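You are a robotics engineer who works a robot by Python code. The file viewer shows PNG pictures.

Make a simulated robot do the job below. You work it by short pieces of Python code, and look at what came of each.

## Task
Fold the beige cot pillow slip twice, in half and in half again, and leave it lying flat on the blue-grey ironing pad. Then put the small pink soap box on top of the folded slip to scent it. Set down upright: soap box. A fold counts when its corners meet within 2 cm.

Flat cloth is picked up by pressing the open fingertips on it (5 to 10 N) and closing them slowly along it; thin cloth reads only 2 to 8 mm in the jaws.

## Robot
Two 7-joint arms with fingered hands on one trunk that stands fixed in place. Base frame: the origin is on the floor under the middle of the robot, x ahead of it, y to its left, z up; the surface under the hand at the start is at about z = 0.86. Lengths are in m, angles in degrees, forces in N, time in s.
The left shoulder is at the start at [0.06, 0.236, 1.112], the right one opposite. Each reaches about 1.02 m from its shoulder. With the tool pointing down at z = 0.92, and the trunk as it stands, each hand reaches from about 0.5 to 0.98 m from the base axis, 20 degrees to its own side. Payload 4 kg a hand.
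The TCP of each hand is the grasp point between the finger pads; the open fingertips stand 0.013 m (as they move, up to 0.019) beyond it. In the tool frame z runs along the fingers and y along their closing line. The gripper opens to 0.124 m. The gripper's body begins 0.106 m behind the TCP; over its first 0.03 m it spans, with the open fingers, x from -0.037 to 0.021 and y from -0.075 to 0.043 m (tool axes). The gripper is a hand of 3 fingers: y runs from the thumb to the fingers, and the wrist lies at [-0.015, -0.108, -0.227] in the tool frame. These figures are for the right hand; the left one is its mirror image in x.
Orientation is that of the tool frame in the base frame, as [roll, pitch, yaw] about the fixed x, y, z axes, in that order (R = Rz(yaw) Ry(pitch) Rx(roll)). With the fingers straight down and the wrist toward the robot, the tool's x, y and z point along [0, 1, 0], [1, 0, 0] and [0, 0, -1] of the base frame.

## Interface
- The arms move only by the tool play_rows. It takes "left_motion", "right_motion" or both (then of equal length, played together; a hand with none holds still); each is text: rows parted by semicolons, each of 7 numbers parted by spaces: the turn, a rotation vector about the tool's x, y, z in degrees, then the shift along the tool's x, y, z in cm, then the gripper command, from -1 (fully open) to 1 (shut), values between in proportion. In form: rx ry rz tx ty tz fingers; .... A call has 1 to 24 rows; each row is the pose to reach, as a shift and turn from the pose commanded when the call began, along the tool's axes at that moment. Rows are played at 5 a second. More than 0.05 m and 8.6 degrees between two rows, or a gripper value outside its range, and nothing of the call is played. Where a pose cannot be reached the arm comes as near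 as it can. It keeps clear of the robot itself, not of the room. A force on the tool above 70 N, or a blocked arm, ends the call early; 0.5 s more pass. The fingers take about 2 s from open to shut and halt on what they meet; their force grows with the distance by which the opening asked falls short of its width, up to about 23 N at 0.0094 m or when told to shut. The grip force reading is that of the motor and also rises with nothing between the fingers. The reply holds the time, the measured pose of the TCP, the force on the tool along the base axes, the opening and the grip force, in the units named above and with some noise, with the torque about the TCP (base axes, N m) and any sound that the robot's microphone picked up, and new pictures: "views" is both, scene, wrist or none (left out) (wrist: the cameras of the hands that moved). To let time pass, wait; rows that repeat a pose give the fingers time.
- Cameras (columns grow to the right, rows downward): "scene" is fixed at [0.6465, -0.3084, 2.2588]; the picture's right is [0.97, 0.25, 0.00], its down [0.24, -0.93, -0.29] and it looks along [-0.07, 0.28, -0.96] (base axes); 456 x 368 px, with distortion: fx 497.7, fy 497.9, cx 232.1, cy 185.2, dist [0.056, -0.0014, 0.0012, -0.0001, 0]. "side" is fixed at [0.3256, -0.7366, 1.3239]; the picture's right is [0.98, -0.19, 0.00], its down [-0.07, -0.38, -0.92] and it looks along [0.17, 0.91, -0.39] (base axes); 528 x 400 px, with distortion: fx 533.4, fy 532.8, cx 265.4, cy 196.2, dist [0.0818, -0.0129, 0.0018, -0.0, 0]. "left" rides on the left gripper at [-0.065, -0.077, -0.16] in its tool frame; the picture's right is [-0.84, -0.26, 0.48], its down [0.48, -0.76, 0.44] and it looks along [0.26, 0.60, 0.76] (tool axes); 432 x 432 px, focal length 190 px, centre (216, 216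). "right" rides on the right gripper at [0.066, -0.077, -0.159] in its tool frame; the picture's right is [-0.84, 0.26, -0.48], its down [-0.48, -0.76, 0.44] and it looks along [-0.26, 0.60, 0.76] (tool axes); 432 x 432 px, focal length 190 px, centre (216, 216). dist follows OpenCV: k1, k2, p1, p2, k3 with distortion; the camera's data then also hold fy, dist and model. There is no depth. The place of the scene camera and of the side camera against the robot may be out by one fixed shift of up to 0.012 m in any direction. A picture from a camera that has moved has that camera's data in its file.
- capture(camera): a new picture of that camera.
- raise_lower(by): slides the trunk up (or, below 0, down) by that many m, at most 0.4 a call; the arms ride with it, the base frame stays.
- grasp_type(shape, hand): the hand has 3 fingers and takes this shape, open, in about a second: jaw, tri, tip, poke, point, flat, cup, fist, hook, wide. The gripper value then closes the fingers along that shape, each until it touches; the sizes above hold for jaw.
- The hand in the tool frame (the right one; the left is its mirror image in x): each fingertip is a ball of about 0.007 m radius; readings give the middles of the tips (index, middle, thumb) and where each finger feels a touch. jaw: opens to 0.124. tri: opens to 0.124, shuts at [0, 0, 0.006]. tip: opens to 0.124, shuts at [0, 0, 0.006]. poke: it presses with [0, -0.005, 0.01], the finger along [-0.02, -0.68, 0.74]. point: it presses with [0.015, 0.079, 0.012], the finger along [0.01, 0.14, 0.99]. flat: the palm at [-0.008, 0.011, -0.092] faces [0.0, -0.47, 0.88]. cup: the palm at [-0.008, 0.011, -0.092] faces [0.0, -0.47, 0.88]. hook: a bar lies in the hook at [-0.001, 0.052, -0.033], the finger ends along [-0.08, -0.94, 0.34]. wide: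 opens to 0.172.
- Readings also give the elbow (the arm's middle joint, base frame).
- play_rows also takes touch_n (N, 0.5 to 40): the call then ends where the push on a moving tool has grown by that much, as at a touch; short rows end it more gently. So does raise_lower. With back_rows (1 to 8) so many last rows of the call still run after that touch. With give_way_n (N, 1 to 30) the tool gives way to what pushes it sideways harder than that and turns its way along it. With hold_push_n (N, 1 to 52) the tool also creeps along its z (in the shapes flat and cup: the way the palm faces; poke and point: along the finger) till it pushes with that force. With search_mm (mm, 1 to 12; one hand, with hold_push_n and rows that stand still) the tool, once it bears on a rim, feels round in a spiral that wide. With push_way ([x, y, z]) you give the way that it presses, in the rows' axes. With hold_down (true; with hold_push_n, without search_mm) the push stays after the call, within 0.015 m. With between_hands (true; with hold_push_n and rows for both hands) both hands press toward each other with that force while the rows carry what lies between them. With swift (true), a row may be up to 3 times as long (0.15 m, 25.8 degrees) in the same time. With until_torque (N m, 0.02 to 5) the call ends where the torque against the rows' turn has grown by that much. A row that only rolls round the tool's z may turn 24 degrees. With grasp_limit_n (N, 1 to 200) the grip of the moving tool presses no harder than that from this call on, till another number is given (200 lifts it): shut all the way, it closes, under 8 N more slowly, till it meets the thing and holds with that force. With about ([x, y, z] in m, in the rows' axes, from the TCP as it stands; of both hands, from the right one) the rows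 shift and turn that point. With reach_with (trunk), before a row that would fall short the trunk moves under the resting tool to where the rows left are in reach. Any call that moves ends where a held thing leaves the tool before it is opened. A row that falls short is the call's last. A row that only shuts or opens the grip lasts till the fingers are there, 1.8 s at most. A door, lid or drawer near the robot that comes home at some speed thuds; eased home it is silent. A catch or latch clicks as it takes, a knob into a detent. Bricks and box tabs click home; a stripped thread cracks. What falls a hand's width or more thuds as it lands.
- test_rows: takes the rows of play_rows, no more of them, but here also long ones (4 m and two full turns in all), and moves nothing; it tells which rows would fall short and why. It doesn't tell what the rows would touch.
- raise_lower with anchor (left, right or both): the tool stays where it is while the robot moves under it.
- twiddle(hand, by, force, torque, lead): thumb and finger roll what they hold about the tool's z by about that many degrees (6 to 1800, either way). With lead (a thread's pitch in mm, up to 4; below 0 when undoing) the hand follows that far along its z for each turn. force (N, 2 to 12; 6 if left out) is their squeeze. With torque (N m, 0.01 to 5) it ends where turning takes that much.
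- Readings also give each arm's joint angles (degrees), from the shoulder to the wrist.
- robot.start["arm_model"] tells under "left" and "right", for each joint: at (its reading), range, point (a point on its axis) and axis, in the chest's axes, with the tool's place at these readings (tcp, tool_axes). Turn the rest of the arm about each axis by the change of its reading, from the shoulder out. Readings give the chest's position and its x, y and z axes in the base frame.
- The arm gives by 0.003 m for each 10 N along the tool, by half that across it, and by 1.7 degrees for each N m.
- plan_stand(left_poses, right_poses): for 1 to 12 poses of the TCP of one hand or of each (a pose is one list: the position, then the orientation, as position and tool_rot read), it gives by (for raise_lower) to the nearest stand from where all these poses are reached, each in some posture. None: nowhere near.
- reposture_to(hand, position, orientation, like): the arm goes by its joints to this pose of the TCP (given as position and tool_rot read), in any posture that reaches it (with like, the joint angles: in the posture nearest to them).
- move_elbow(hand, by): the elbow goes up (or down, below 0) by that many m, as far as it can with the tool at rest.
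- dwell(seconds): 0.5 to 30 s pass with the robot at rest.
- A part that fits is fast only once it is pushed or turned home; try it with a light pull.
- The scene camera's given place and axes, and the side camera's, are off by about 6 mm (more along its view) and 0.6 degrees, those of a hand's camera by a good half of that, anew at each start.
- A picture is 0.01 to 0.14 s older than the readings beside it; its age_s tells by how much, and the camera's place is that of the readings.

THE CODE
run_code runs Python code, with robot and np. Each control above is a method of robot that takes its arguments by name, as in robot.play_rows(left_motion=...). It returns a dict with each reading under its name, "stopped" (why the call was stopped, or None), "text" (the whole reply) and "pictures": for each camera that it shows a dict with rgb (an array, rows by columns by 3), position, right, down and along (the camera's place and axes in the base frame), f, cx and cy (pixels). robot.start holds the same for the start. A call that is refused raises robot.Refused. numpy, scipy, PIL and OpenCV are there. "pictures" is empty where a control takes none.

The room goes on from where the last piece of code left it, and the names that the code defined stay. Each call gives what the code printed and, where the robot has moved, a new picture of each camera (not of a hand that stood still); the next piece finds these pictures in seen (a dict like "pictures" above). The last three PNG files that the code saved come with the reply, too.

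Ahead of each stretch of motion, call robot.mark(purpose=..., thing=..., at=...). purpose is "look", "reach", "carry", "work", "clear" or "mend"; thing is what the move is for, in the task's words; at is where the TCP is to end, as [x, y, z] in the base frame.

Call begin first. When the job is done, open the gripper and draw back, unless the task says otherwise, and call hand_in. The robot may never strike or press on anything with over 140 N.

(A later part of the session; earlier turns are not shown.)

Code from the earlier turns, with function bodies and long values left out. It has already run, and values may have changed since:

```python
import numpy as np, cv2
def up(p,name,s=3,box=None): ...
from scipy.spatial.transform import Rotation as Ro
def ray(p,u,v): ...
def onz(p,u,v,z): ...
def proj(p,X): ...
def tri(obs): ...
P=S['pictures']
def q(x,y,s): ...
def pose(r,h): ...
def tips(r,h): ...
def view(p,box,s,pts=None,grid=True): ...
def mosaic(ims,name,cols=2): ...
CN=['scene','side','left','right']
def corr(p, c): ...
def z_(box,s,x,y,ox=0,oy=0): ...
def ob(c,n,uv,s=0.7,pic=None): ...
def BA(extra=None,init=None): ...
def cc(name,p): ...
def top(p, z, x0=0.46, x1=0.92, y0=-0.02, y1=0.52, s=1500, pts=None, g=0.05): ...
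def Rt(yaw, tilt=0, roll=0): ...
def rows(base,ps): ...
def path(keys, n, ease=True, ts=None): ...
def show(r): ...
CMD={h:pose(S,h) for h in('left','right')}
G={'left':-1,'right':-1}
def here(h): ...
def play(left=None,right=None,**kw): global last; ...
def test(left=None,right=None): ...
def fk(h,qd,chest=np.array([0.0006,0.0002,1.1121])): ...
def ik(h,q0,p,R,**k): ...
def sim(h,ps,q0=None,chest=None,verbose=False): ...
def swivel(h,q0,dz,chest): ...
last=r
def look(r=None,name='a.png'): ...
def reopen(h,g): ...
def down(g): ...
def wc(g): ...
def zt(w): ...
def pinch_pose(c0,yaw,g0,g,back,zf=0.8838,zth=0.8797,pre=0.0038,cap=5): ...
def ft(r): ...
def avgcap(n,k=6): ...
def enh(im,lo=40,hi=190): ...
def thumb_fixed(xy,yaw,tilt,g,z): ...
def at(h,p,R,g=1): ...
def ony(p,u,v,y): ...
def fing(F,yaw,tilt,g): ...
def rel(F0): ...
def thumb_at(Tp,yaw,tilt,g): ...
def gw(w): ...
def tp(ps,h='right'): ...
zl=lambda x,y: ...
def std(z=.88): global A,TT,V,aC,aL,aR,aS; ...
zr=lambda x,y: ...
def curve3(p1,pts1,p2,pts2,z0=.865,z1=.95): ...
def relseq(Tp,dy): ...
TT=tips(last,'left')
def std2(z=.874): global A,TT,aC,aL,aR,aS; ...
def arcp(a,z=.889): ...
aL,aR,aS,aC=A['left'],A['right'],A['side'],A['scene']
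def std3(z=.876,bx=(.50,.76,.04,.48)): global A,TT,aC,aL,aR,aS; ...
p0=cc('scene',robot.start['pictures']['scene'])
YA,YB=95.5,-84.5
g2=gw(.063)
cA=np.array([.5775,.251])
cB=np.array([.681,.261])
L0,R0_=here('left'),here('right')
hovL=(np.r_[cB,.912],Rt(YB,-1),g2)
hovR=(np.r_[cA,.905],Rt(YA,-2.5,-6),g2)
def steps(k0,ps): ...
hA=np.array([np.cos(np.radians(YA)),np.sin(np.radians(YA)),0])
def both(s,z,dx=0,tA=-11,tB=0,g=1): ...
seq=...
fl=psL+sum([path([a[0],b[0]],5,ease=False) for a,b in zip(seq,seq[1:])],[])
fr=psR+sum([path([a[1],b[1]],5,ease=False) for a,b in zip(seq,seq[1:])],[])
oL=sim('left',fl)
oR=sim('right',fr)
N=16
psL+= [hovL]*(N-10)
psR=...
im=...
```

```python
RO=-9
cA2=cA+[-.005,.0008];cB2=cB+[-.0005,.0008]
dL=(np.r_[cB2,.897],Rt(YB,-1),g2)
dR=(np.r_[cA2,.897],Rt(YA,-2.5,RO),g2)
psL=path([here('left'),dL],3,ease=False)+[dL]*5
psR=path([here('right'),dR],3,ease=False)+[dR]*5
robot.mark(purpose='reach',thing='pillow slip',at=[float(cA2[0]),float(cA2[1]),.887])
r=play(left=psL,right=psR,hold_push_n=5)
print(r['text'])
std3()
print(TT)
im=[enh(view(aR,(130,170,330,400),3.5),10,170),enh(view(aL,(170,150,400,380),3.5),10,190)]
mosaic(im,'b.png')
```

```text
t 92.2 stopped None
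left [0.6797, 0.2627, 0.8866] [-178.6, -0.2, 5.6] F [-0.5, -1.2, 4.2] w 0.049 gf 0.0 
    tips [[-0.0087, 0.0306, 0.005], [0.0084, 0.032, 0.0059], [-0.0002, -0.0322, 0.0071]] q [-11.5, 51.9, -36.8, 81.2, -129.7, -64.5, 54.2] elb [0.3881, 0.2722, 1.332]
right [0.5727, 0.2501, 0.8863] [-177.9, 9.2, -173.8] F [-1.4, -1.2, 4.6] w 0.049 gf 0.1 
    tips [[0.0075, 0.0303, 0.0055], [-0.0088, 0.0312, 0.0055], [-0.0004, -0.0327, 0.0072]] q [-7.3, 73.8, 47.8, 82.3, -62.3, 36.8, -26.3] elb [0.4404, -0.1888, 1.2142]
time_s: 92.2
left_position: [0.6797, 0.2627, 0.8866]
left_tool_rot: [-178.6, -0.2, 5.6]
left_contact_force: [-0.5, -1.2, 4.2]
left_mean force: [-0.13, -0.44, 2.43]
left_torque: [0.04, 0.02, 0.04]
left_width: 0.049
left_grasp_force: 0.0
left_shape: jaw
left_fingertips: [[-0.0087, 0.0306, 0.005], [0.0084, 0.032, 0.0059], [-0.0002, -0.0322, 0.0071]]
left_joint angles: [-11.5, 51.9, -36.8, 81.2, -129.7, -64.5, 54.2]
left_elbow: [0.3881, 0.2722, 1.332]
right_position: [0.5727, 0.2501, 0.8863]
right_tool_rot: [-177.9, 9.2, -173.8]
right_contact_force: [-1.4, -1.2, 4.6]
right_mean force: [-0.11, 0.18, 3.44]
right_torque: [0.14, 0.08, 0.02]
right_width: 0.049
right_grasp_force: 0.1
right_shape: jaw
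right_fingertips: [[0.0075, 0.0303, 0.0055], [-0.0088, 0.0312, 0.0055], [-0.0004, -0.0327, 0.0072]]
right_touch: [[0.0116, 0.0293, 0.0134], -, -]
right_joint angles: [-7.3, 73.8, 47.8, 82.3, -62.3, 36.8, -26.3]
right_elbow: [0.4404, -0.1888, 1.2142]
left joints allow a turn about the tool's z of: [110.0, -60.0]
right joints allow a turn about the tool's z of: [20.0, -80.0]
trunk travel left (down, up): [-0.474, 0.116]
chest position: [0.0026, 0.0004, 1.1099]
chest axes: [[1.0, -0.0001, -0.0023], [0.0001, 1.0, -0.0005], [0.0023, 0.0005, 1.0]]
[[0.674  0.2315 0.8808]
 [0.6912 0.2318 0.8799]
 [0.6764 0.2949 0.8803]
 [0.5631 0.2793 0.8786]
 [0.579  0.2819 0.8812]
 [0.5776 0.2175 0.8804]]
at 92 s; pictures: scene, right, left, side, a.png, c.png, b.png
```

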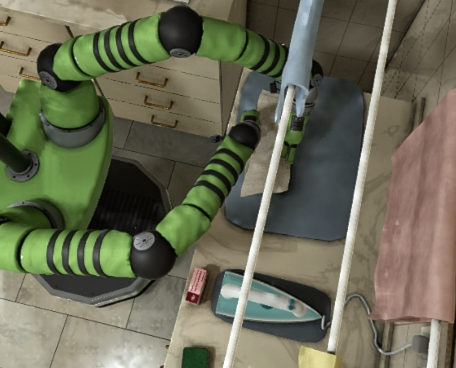

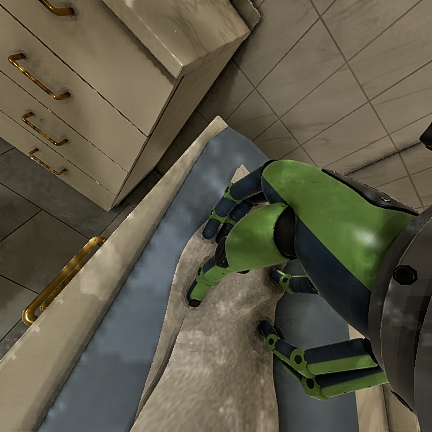

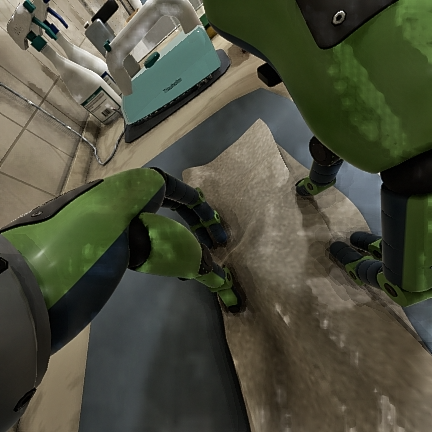

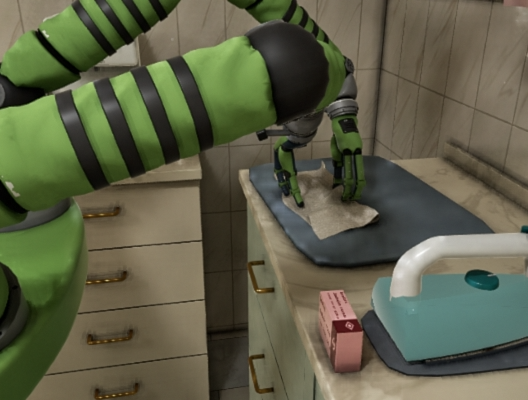

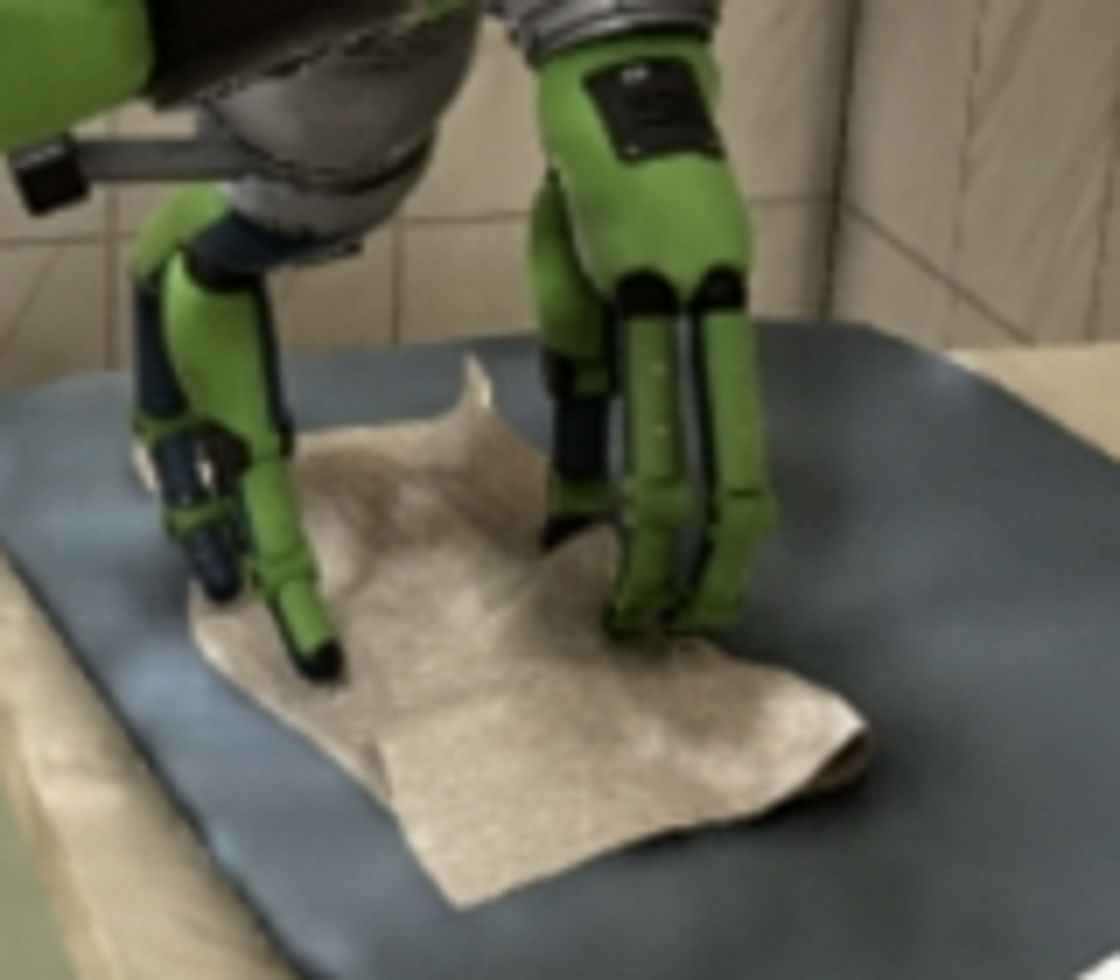

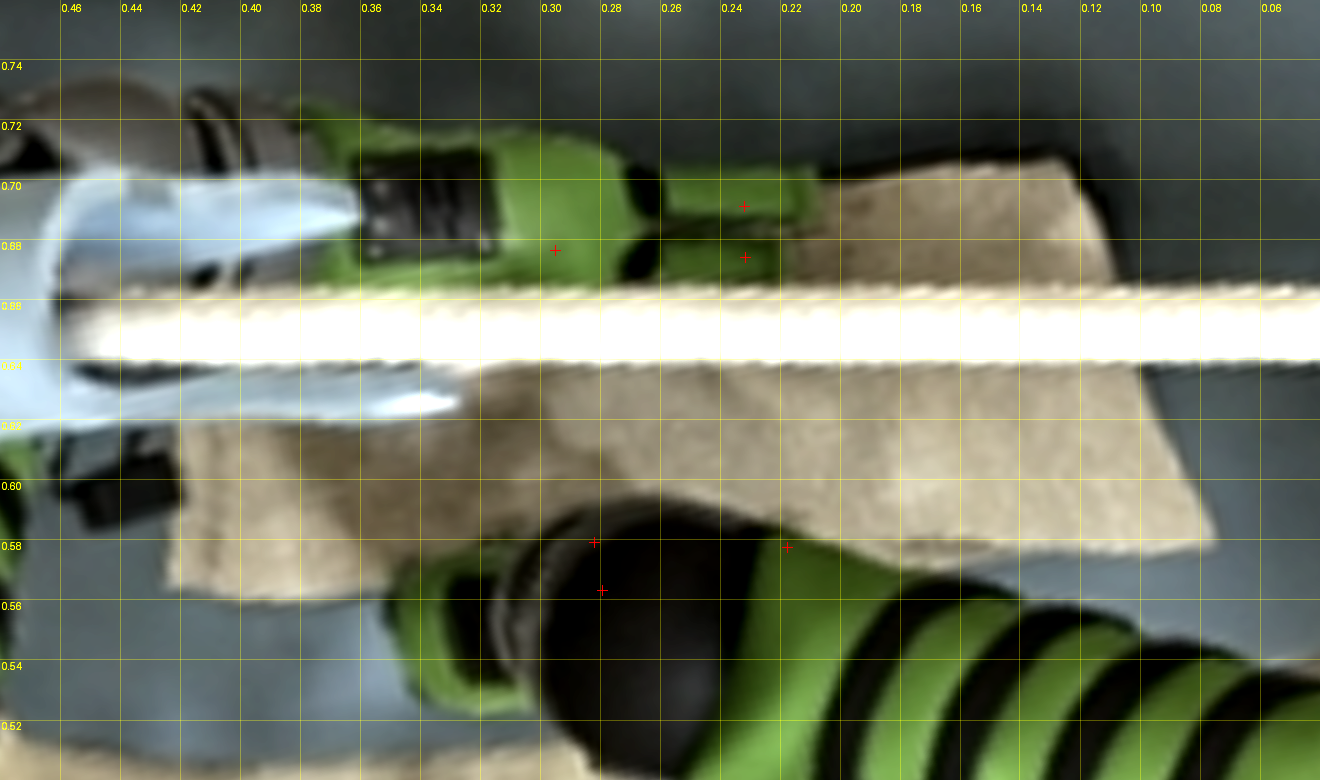

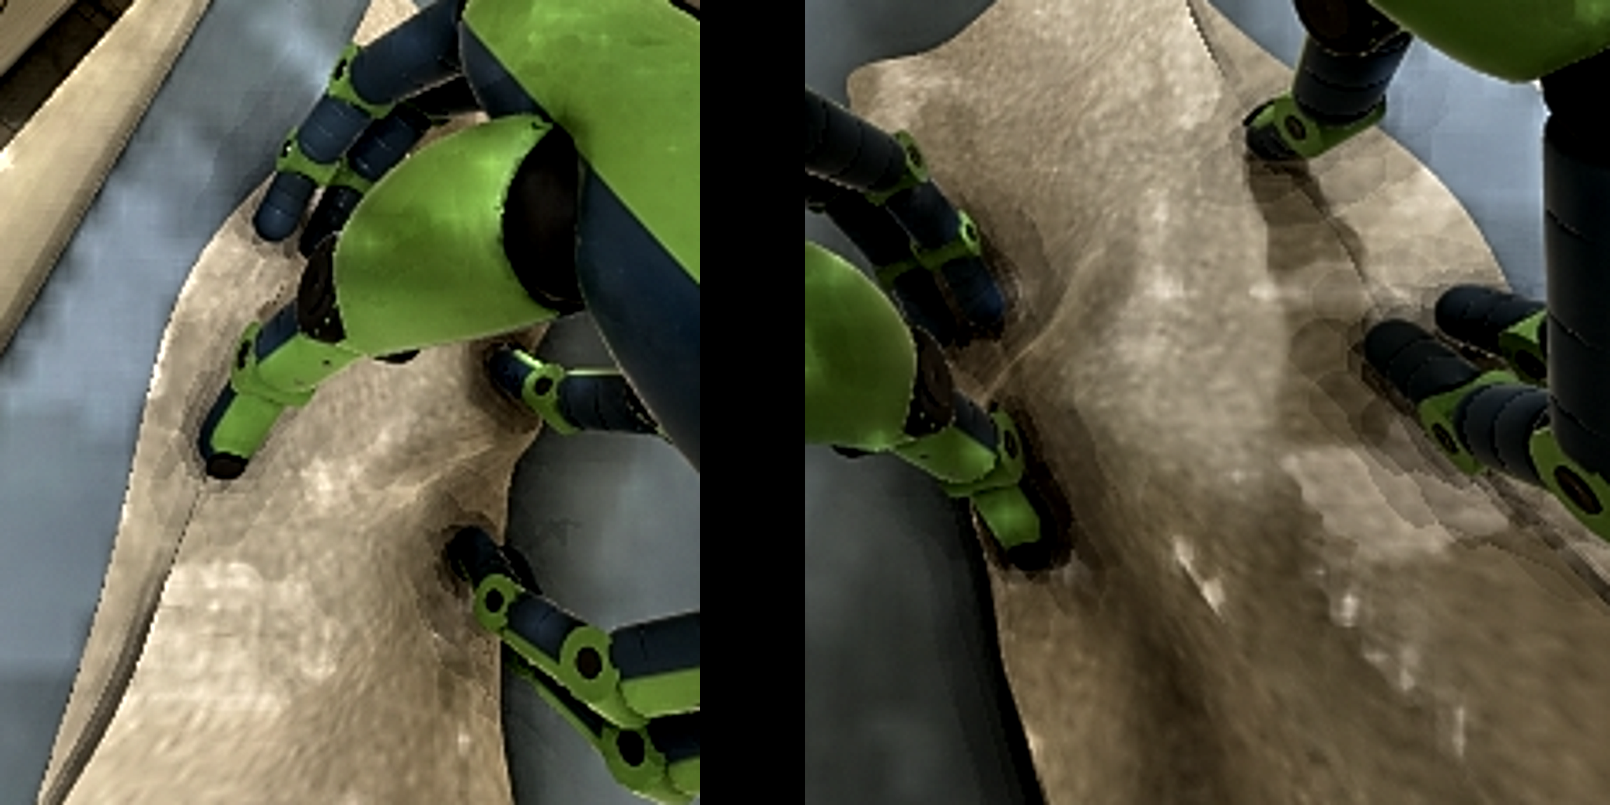

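```python
from scipy.optimize import brentq
def closing(h,w0,ws,static,bias=0.):
    p0,R0=CMD[h]
    th=lambda w:np.array([0,-w/2,zt(w)]);fi=lambda w:np.array([0,w/2,.005])
    s,m=(th,fi) if static=='thumb' else (fi,th)
    S_=p0+R0@s(w0);dz=(R0@(m(w0)-s(w0)))[2]-bias
    o=[]
    for w in ws:
        f=lambda d:(R0@Ro.from_euler('x',d,degrees=True).as_matrix()@(m(w)-s(w)))[2]-dz
        d=brentq(f,-30,30);R=R0@Ro.from_euler('x',d,degrees=True).as_matrix()
        o.append((S_-R@s(w),R,gw(w)))
    return o
ws=[.063,.063]+list(np.linspace(.063,.039,8)[1:])
psL=closing('left',.063,ws,'fingers');psR=closing('right',.063,ws,'thumb')
print(tp(psL[0],'left').round(4),tp(psL[-1],'left').round(4),tp(psR[0]).round(4),tp(psR[-1]).round(4),sep='\n')
robot.mark(purpose='work',thing='pillow slip',at=list(map(float,psR[-1][0])))
r=play(left=psL,right=psR,hold_push_n=5.5)
print(r['left_torque'],r['right_torque'],r.get('left_touch'),r.get('right_touch'))
def std4(z=.876):
    std3(z);print(TT)
    mosaic([enh(view(aR,(120,150,330,400),3.3),10,170),enh(view(aL,(170,130,400,380),3.3),10,190)],'b.png')
std4()
```

```text
[[0.6748 0.2307 0.8808]
 [0.6917 0.2324 0.8809]
 [0.6766 0.2942 0.8807]]
[[0.6748 0.2307 0.8808]
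 [0.6917 0.2324 0.8809]
 [0.679  0.2704 0.8807]]
[[0.5624 0.2805 0.8789]
 [0.5791 0.2823 0.8817]
 [0.577  0.2187 0.8808]]
[[0.565  0.2567 0.8789]
 [0.5817 0.2585 0.8817]
 [0.577  0.2187 0.8808]]
t 94.7 stopped None
left [0.681, 0.2492, 0.8869] [-177.0, -0.3, 5.8] F [-0.4, -0.1, 7.3] w 0.0101 gf 3.0 
    tips [[-0.007, 0.0097, 0.003], [0.0097, 0.0124, 0.0021], [0.0001, -0.0081, 0.0085]] q [-13.8, 52.1, -37.5, 82.0, -130.1, -62.7, 55.7] elb [0.3909, 0.2567, 1.335]
right [0.5743, 0.2392, 0.8873] [-175.6, 9.0, -173.5] F [-0.2, 1.4, 3.9] w 0.0243 gf 0.1 
    tips [[0.0075, 0.0195, 0.0045], [-0.0096, 0.0189, 0.0046], [0.0004, -0.0203, 0.0076]] q [-7.6, 72.9, 47.1, 82.4, -61.8, 38.6, -26.3] elb [0.4425, -0.1937, 1.2248]
[0.05, 0.01, -0.03] [0.05, 0.04, -0.04] None [[0.0124, 0.0181, 0.013], None, None]
[[0.675  0.239  0.8834]
 [0.6919 0.238  0.8842]
 [0.6803 0.2577 0.8788]
 [0.5657 0.2574 0.8802]
 [0.5826 0.2588 0.8828]
 [0.5772 0.2186 0.8813]]
at 95 s; pictures: scene, right, left, side, a.png, c.png, b.png
```

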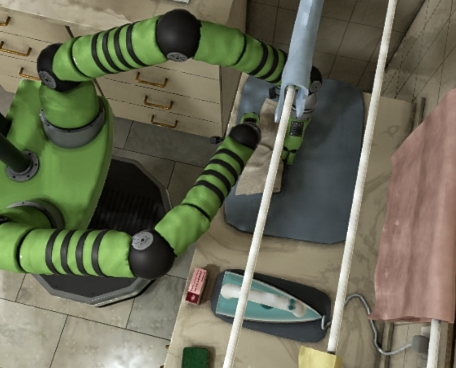

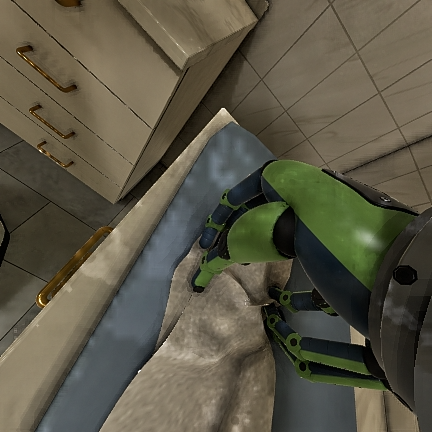

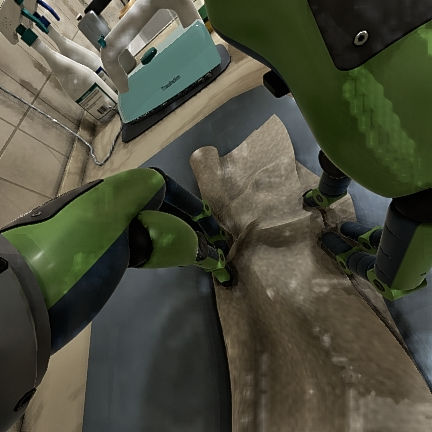

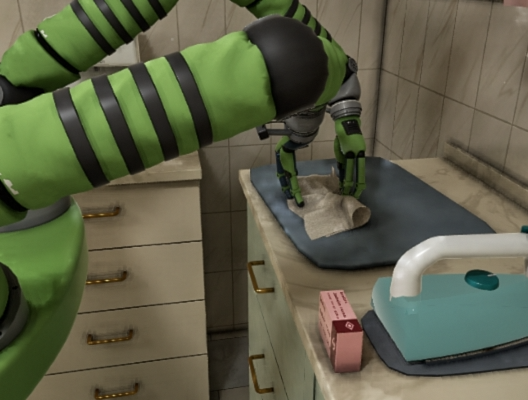

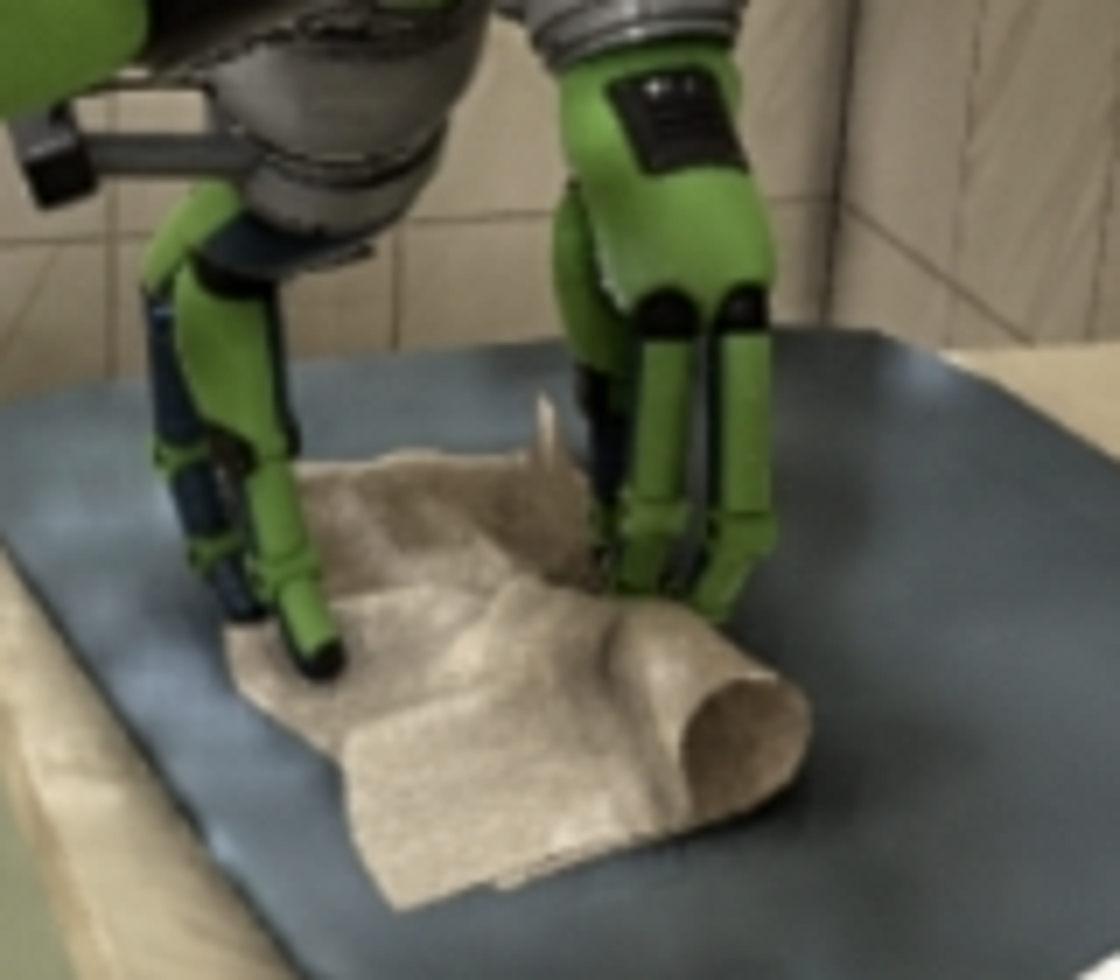

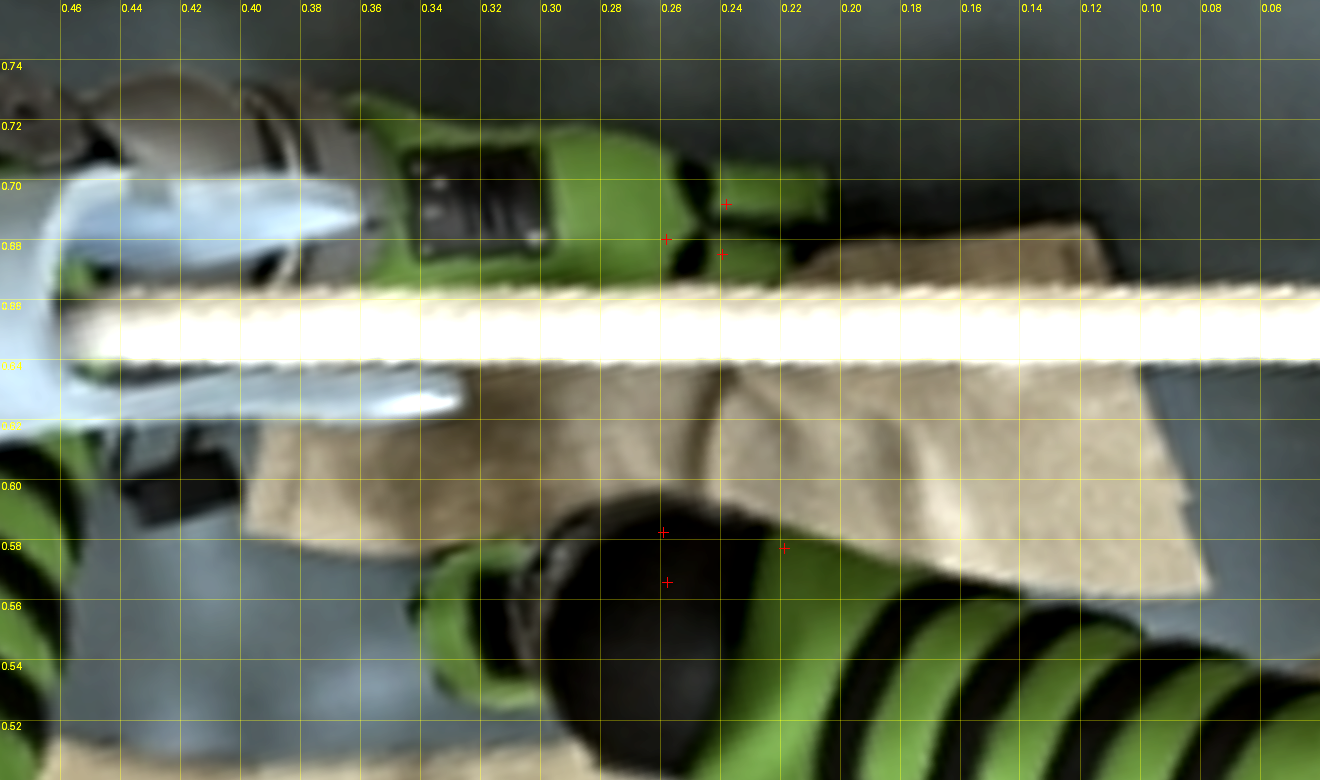

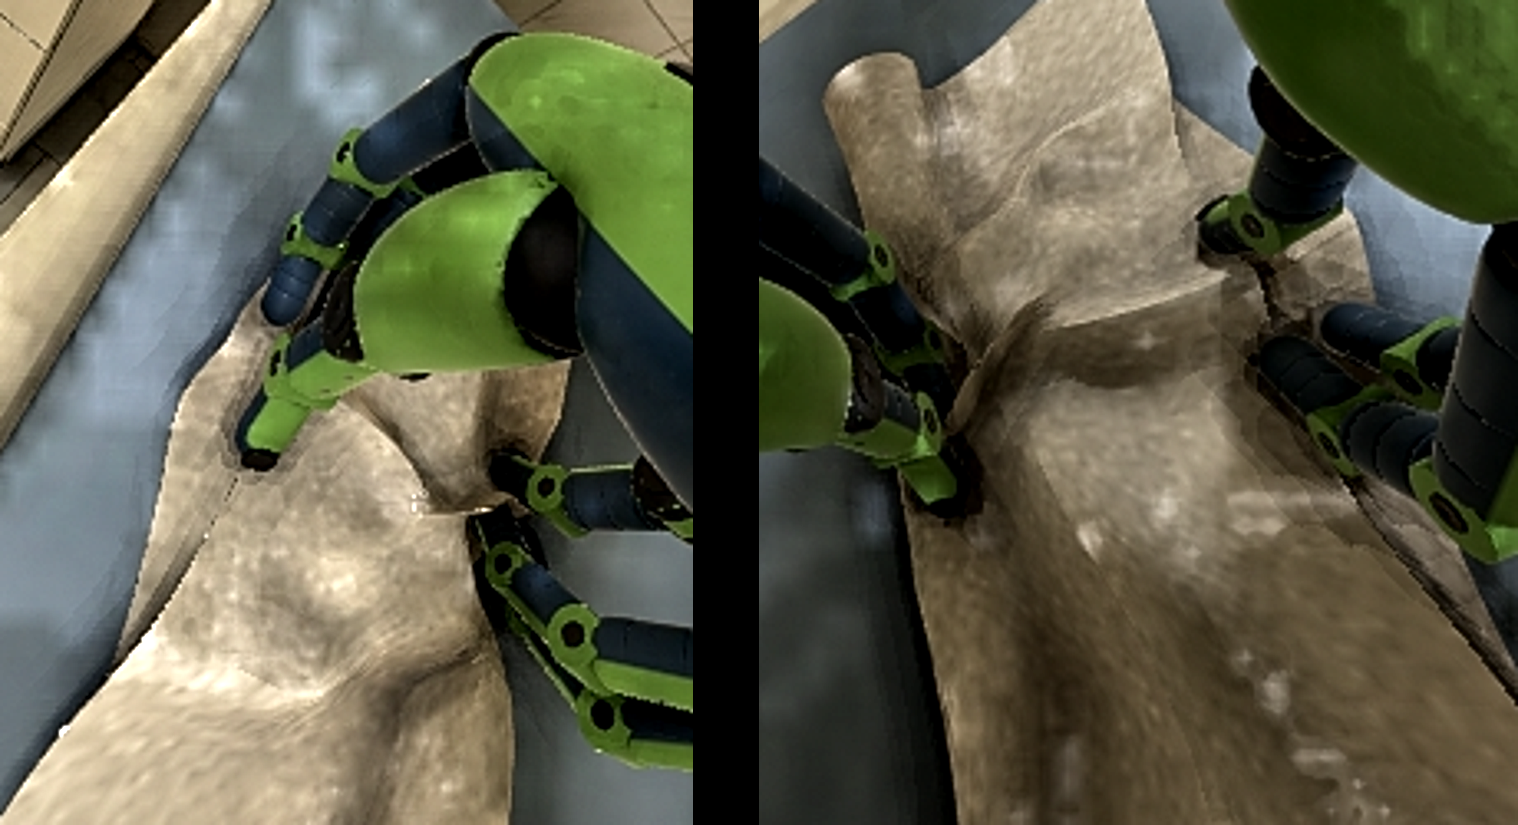

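```python
print(r['text'])
A={n:avgcap(n,4) for n in CN};aL,aR,aS,aC=A['left'],A['right'],A['side'],A['scene']
enh(view(aR,(215,255,335,375),8,list(TT)),5,150).save('a.png')
enh(view(aL,(195,175,375,315),6,list(TT)),5,170).save('b.png')
enh(top(aC,.872,.46,.94,-.04,.54,1900,None,.02),10,190).save('c.png')
```

```text
time_s: 94.7
left_position: [0.681, 0.2492, 0.8869]
left_tool_rot: [-177.0, -0.3, 5.8]
left_contact_force: [-0.4, -0.1, 7.3]
left_torque: [0.05, 0.01, -0.03]
left_width: 0.0101
left_grasp_force: 3.0
left_shape: jaw
left_fingertips: [[-0.007, 0.0097, 0.003], [0.0097, 0.0124, 0.0021], [0.0001, -0.0081, 0.0085]]
left_joint angles: [-13.8, 52.1, -37.5, 82.0, -130.1, -62.7, 55.7]
left_elbow: [0.3909, 0.2567, 1.335]
right_position: [0.5743, 0.2392, 0.8873]
right_tool_rot: [-175.6, 9.0, -173.5]
right_contact_force: [-0.2, 1.4, 3.9]
right_torque: [0.05, 0.04, -0.04]
right_width: 0.0243
right_grasp_force: 0.1
right_shape: jaw
right_fingertips: [[0.0075, 0.0195, 0.0045], [-0.0096, 0.0189, 0.0046], [0.0004, -0.0203, 0.0076]]
right_touch: [[0.0124, 0.0181, 0.013], -, -]
right_joint angles: [-7.6, 72.9, 47.1, 82.4, -61.8, 38.6, -26.3]
right_elbow: [0.4425, -0.1937, 1.2248]
left joints allow a turn about the tool's z of: [100.0, -50.0]
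right joints allow a turn about the tool's z of: [20.0, -70.0]
trunk travel left (down, up): [-0.474, 0.116]
chest position: [0.0026, 0.0005, 1.1098]
chest axes: [[1.0, -0.0002, -0.0024], [0.0002, 1.0, -0.0007], [0.0024, 0.0007, 1.0]]
at 95 s; pictures: a.png, b.png, c.png
```

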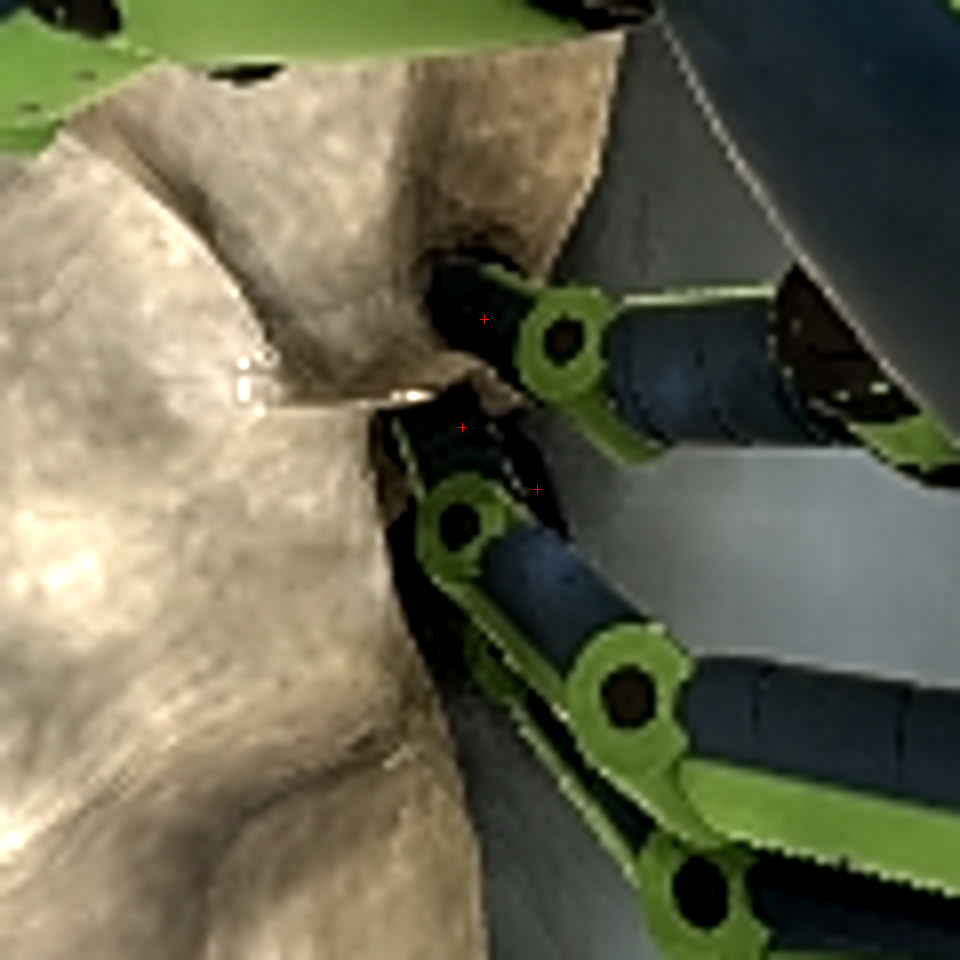

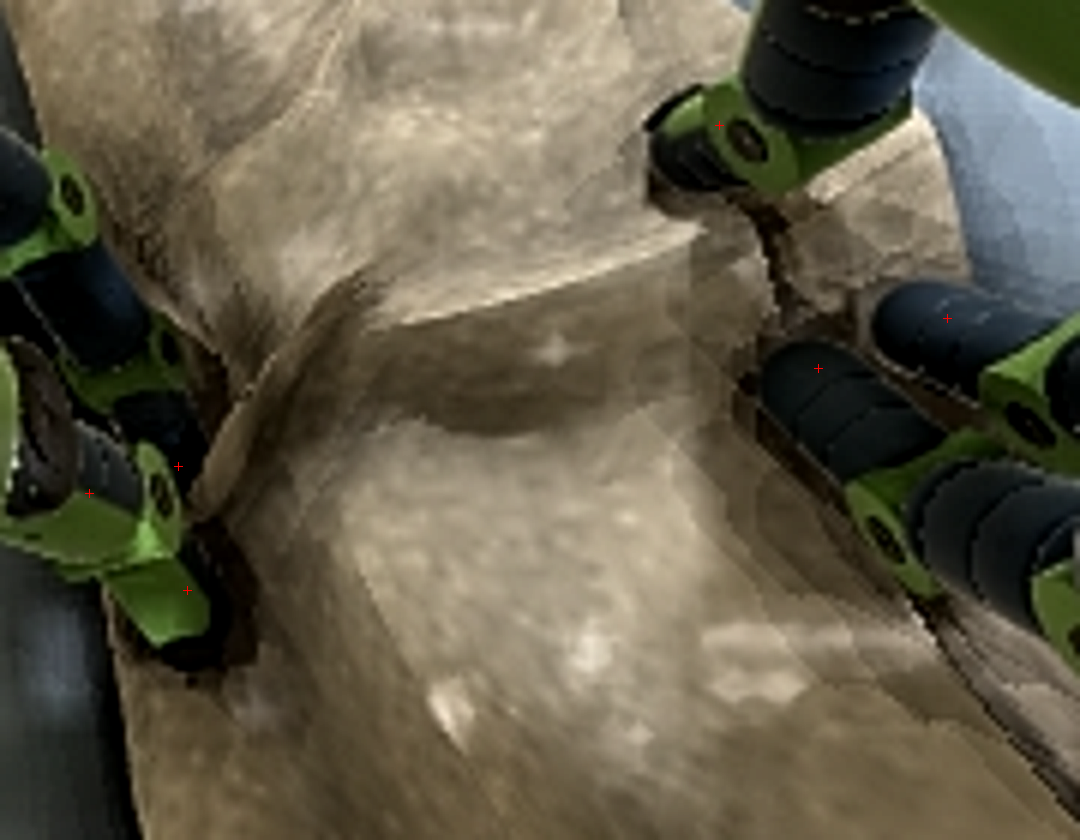

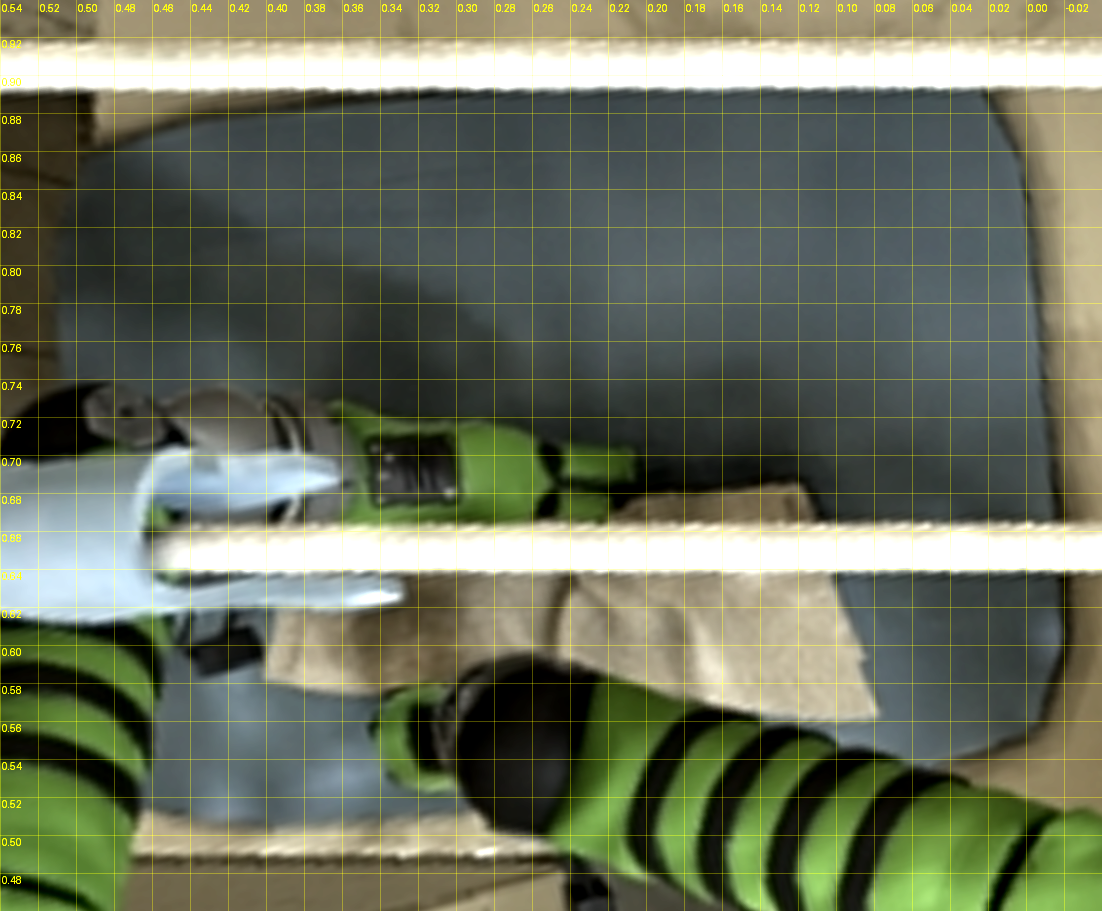

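```python
ws=list(np.linspace(.039,.0145,8)[1:])
psR=closing('right',.039,ws,'thumb');psR+= [psR[-1]]*2
pl,Rl=CMD['left']
psL=[(pl,Rl,float(g_)) for g_ in np.r_[np.linspace(G['left'],1,8)[1:],1,1]]
print(tp(psR[-1]).round(4))
robot.mark(purpose='work',thing='pillow slip',at=list(map(float,psR[-1][0])))
r=play(left=psL,right=psR,hold_push_n=4.5)
print(r['left_torque'],r['right_torque'],r.get('left_touch'),r.get('right_touch'))
std4()
```

```text
[[0.5681 0.2331 0.8796]
 [0.5847 0.235  0.8823]
 [0.5775 0.2194 0.8816]]
t 97.3 stopped None
left [0.6813, 0.2501, 0.8865] [-177.0, -0.3, 5.9] F [-1.7, -0.4, 5.6] w 0.0041 gf 23.0 
    tips [[-0.0069, 0.0082, 0.0037], [0.0101, 0.0076, 0.0025], [0.0009, -0.0058, 0.0069]] q [-13.7, 52.1, -37.5, 81.9, -130.1, -62.8, 55.8] elb [0.3908, 0.2549, 1.3334]
right [0.5774, 0.2278, 0.8864] [-169.3, 9.3, -173.8] F [1.2, 3.1, 3.3] w 0.0051 gf 23.0 
    tips [[0.0061, 0.0074, 0.0034], [-0.0091, 0.0091, 0.0042], [-0.0015, -0.0057, 0.0074]] q [-11.0, 71.7, 44.1, 80.8, -62.1, 43.0, -24.0] elb [0.434, -0.1755, 1.2381]
[0.04, 0.0, 0.04] [0.0, -0.07, 0.05] None None
[[0.6753 0.2414 0.8823]
 [0.6921 0.2437 0.8837]
 [0.6816 0.2563 0.8799]
 [0.5715 0.2338 0.8808]
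 [0.5864 0.237  0.8821]
 [0.5806 0.2211 0.8805]]
at 98 s; pictures: scene, right, left, side, a.png, c.png, b.png
```

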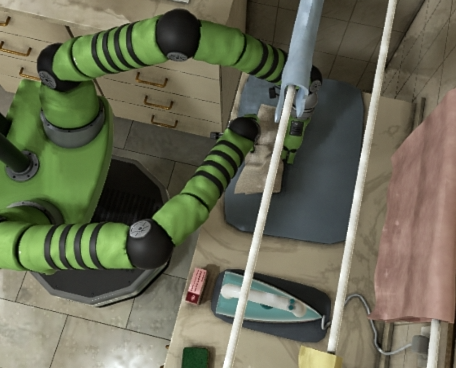

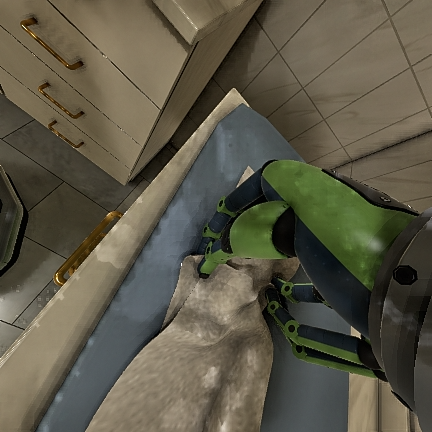

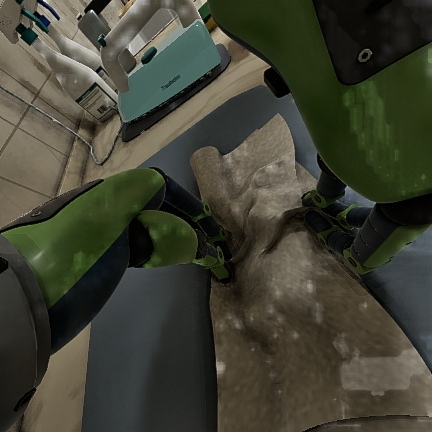

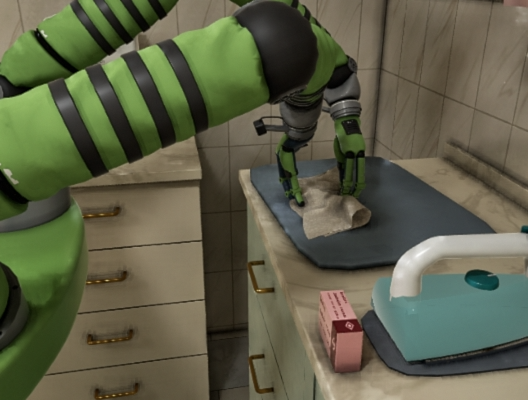

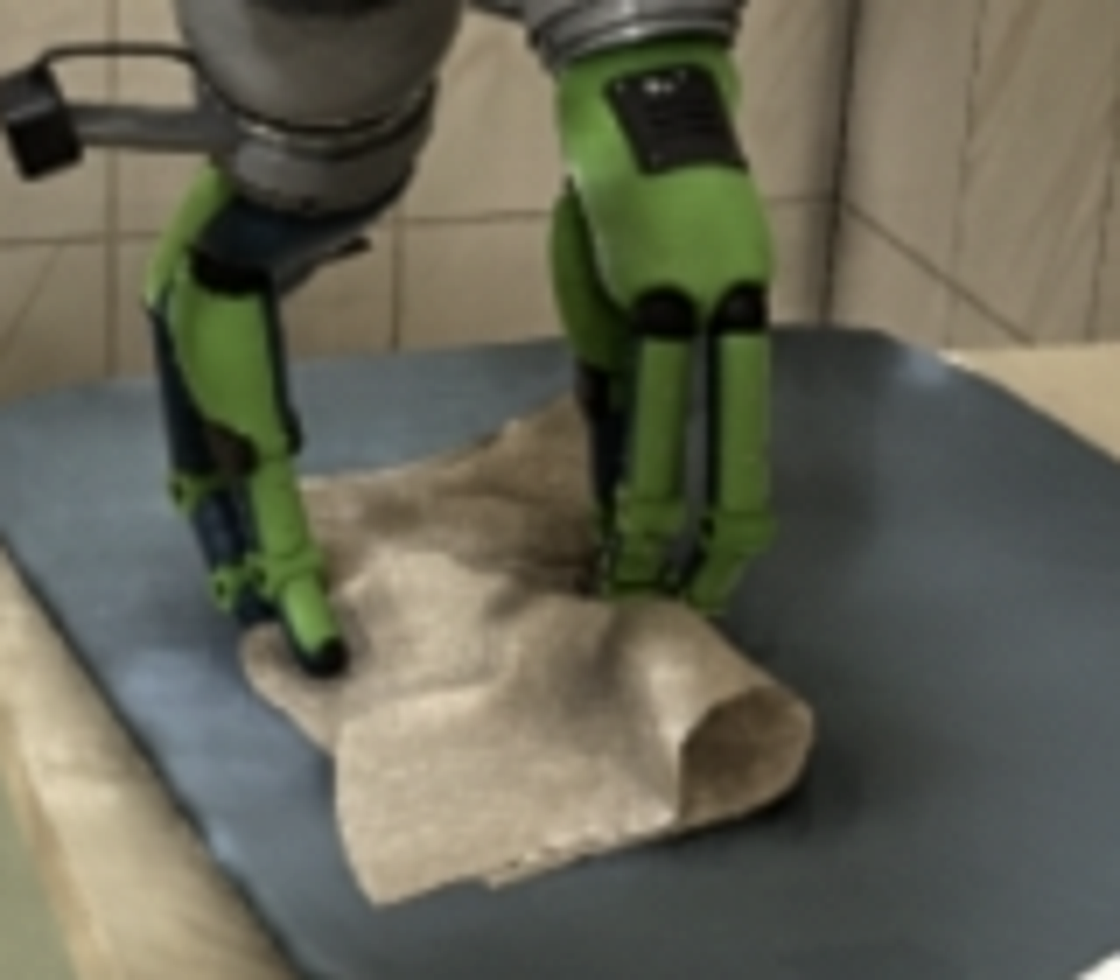

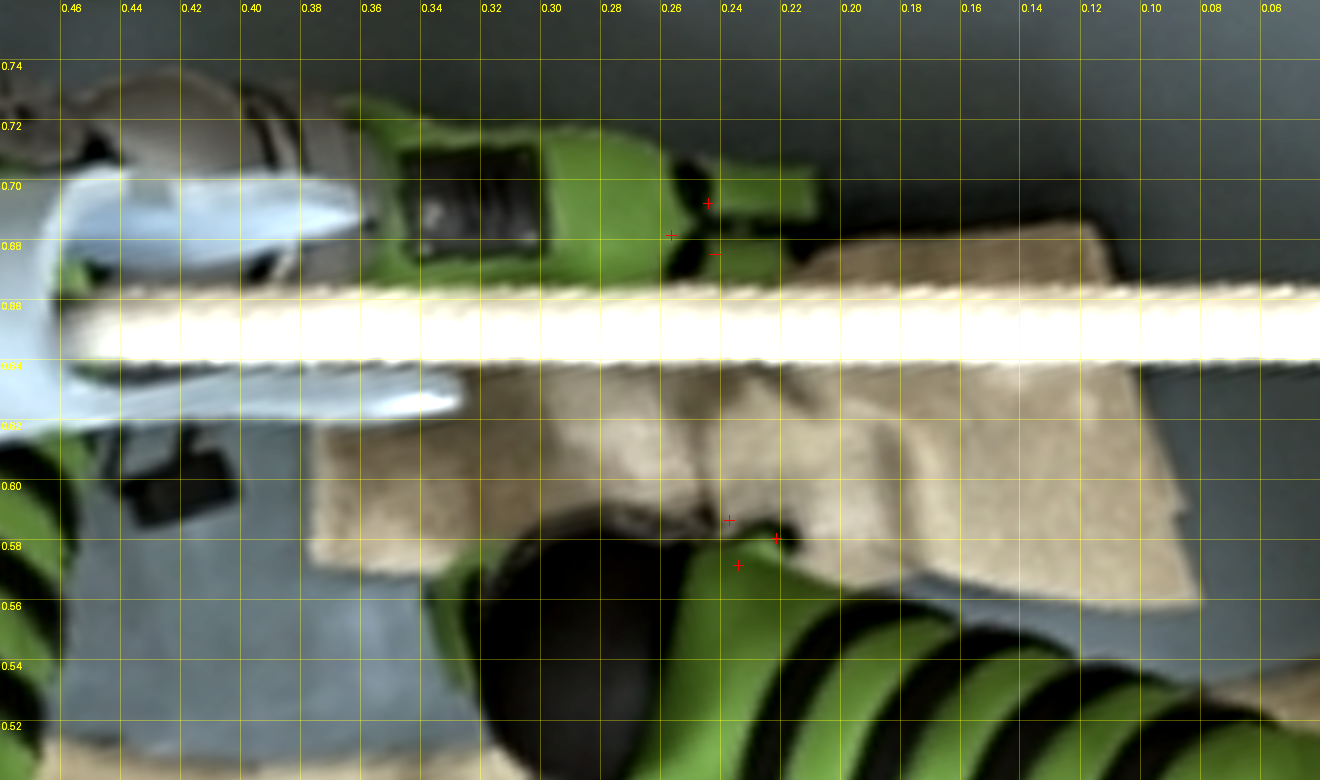

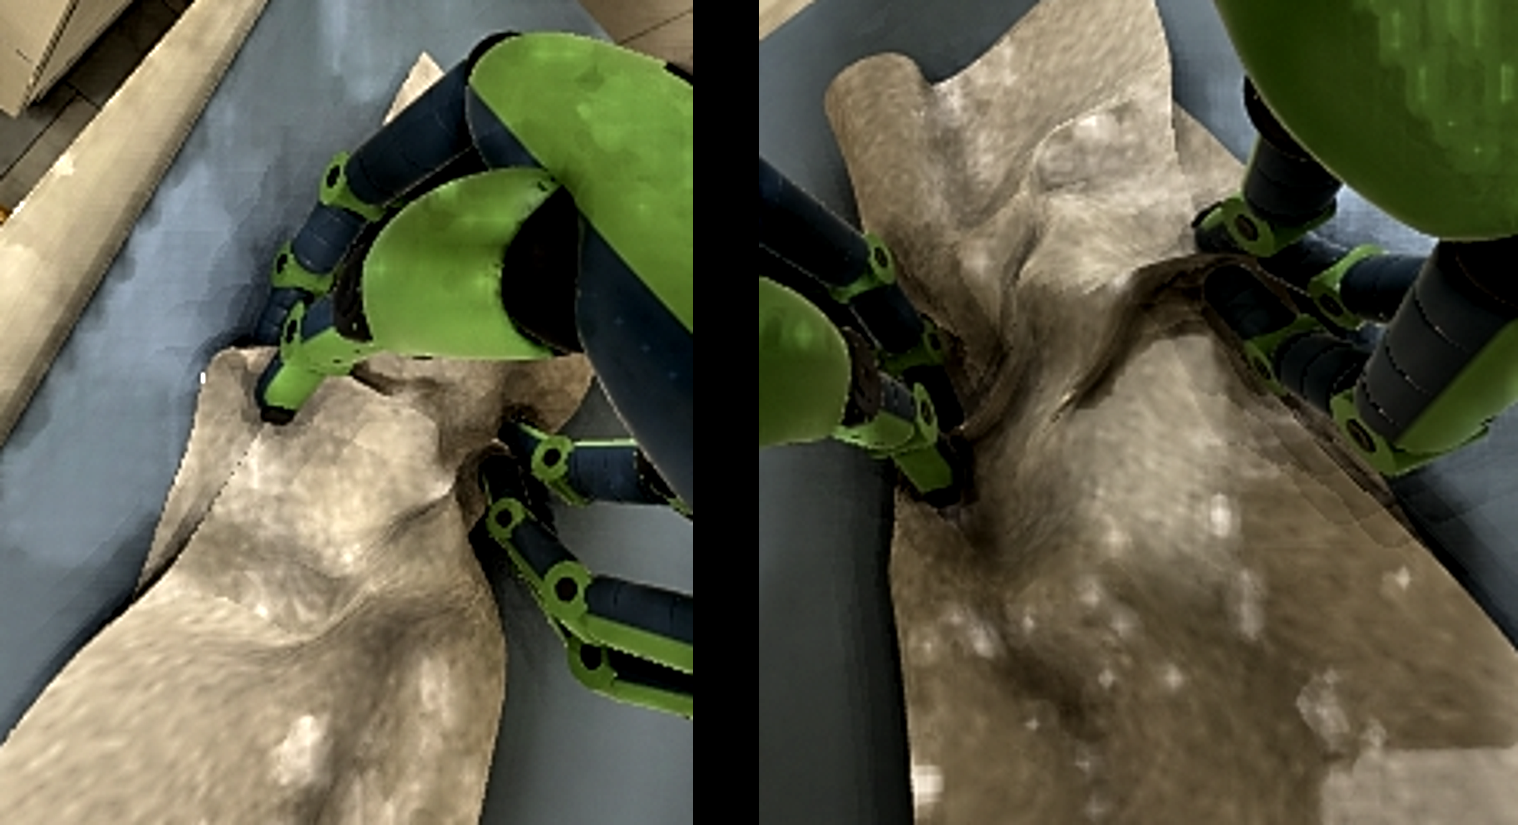

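```python
L0,R0_=here('left'),here('right')
print(L0,R0_)
L1=(L0[0]+[.002,-.022,.075],Rt(YB,-2),1)
R1=(R0_[0]+[.001,-.012,.075],Rt(YA,-11,-7),1)
psL=path([L0,(L0[0]+[0,-.003,.03],L0[1],1),L1],9);psR=path([R0_,(R0_[0]+[0,0,.03],R0_[1],1),R1],9)
robot.mark(purpose='work',thing='pillow slip',at=list(map(float,R1[0])))
r=play(left=psL,right=psR)
def std5(z=.876):
    global A,aL,aR,aS,aC,TT
    A={n:avgcap(n,2) for n in CN};aL,aR,aS,aC=A['left'],A['right'],A['side'],A['scene']
    TT=np.vstack([tips(last,'left'),tips(last,'right')]);print(TT)
    enh(view(aS,(255,110,415,260),6.5),0,200).save('a.png')
    mosaic([enh(view(aR,(100,150,380,432),2.7),10,170),enh(view(aL,(100,150,380,432),2.7),10,190)],'b.png')
    enh(top(aC,z,.50,.76,.0,.44,3000,list(TT),.02),10,190).save('c.png')
std5()
```

```text
(array([0.6813, 0.2501, 0.8865]), array([[ 0.9947,  0.1029, -0.0002],
       [ 0.1028, -0.9933,  0.0526],
       [ 0.0052, -0.0523, -0.9986]]), 1.0) (array([0.5774, 0.2278, 0.8864]), array([[-0.9811, -0.0763,  0.1779],
       [-0.1066,  0.9801, -0.1674],
       [-0.1616, -0.1832, -0.9697]]), np.float64(1.0))
t 99.7 stopped None
left [0.683, 0.228, 0.9596] [-178.2, 0.2, 5.2] F [-0.6, 0.9, -0.1] w 0.0038 gf 22.2 
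    tips [[-0.0069, 0.0082, 0.0037], [0.0094, 0.0089, 0.0037], [0.0009, -0.0058, 0.0069]] q [-18.5, 47.5, -39.5, 80.4, -132.5, -68.0, 62.1] elb [0.3667, 0.2508, 1.3681]
right [0.5776, 0.2148, 0.9606] [-168.9, 6.7, -173.2] F [0.4, 0.4, -0.5] w 0.0023 gf 10.1 
    tips [[0.0079, 0.0073, 0.0037], [-0.0091, 0.009, 0.0055], [-0.0015, -0.007, 0.0069]] q [-10.6, 67.2, 48.7, 78.3, -54.8, 51.7, -28.7] elb [0.4256, -0.1886, 1.2672]
[[0.6768 0.2193 0.9557]
 [0.6931 0.2201 0.9556]
 [0.6833 0.2341 0.9529]
 [0.5696 0.2203 0.9547]
 [0.5865 0.2237 0.9546]
 [0.5807 0.2069 0.9554]]
at 100 s; pictures: scene, right, left, side, a.png, b.png, c.png
```

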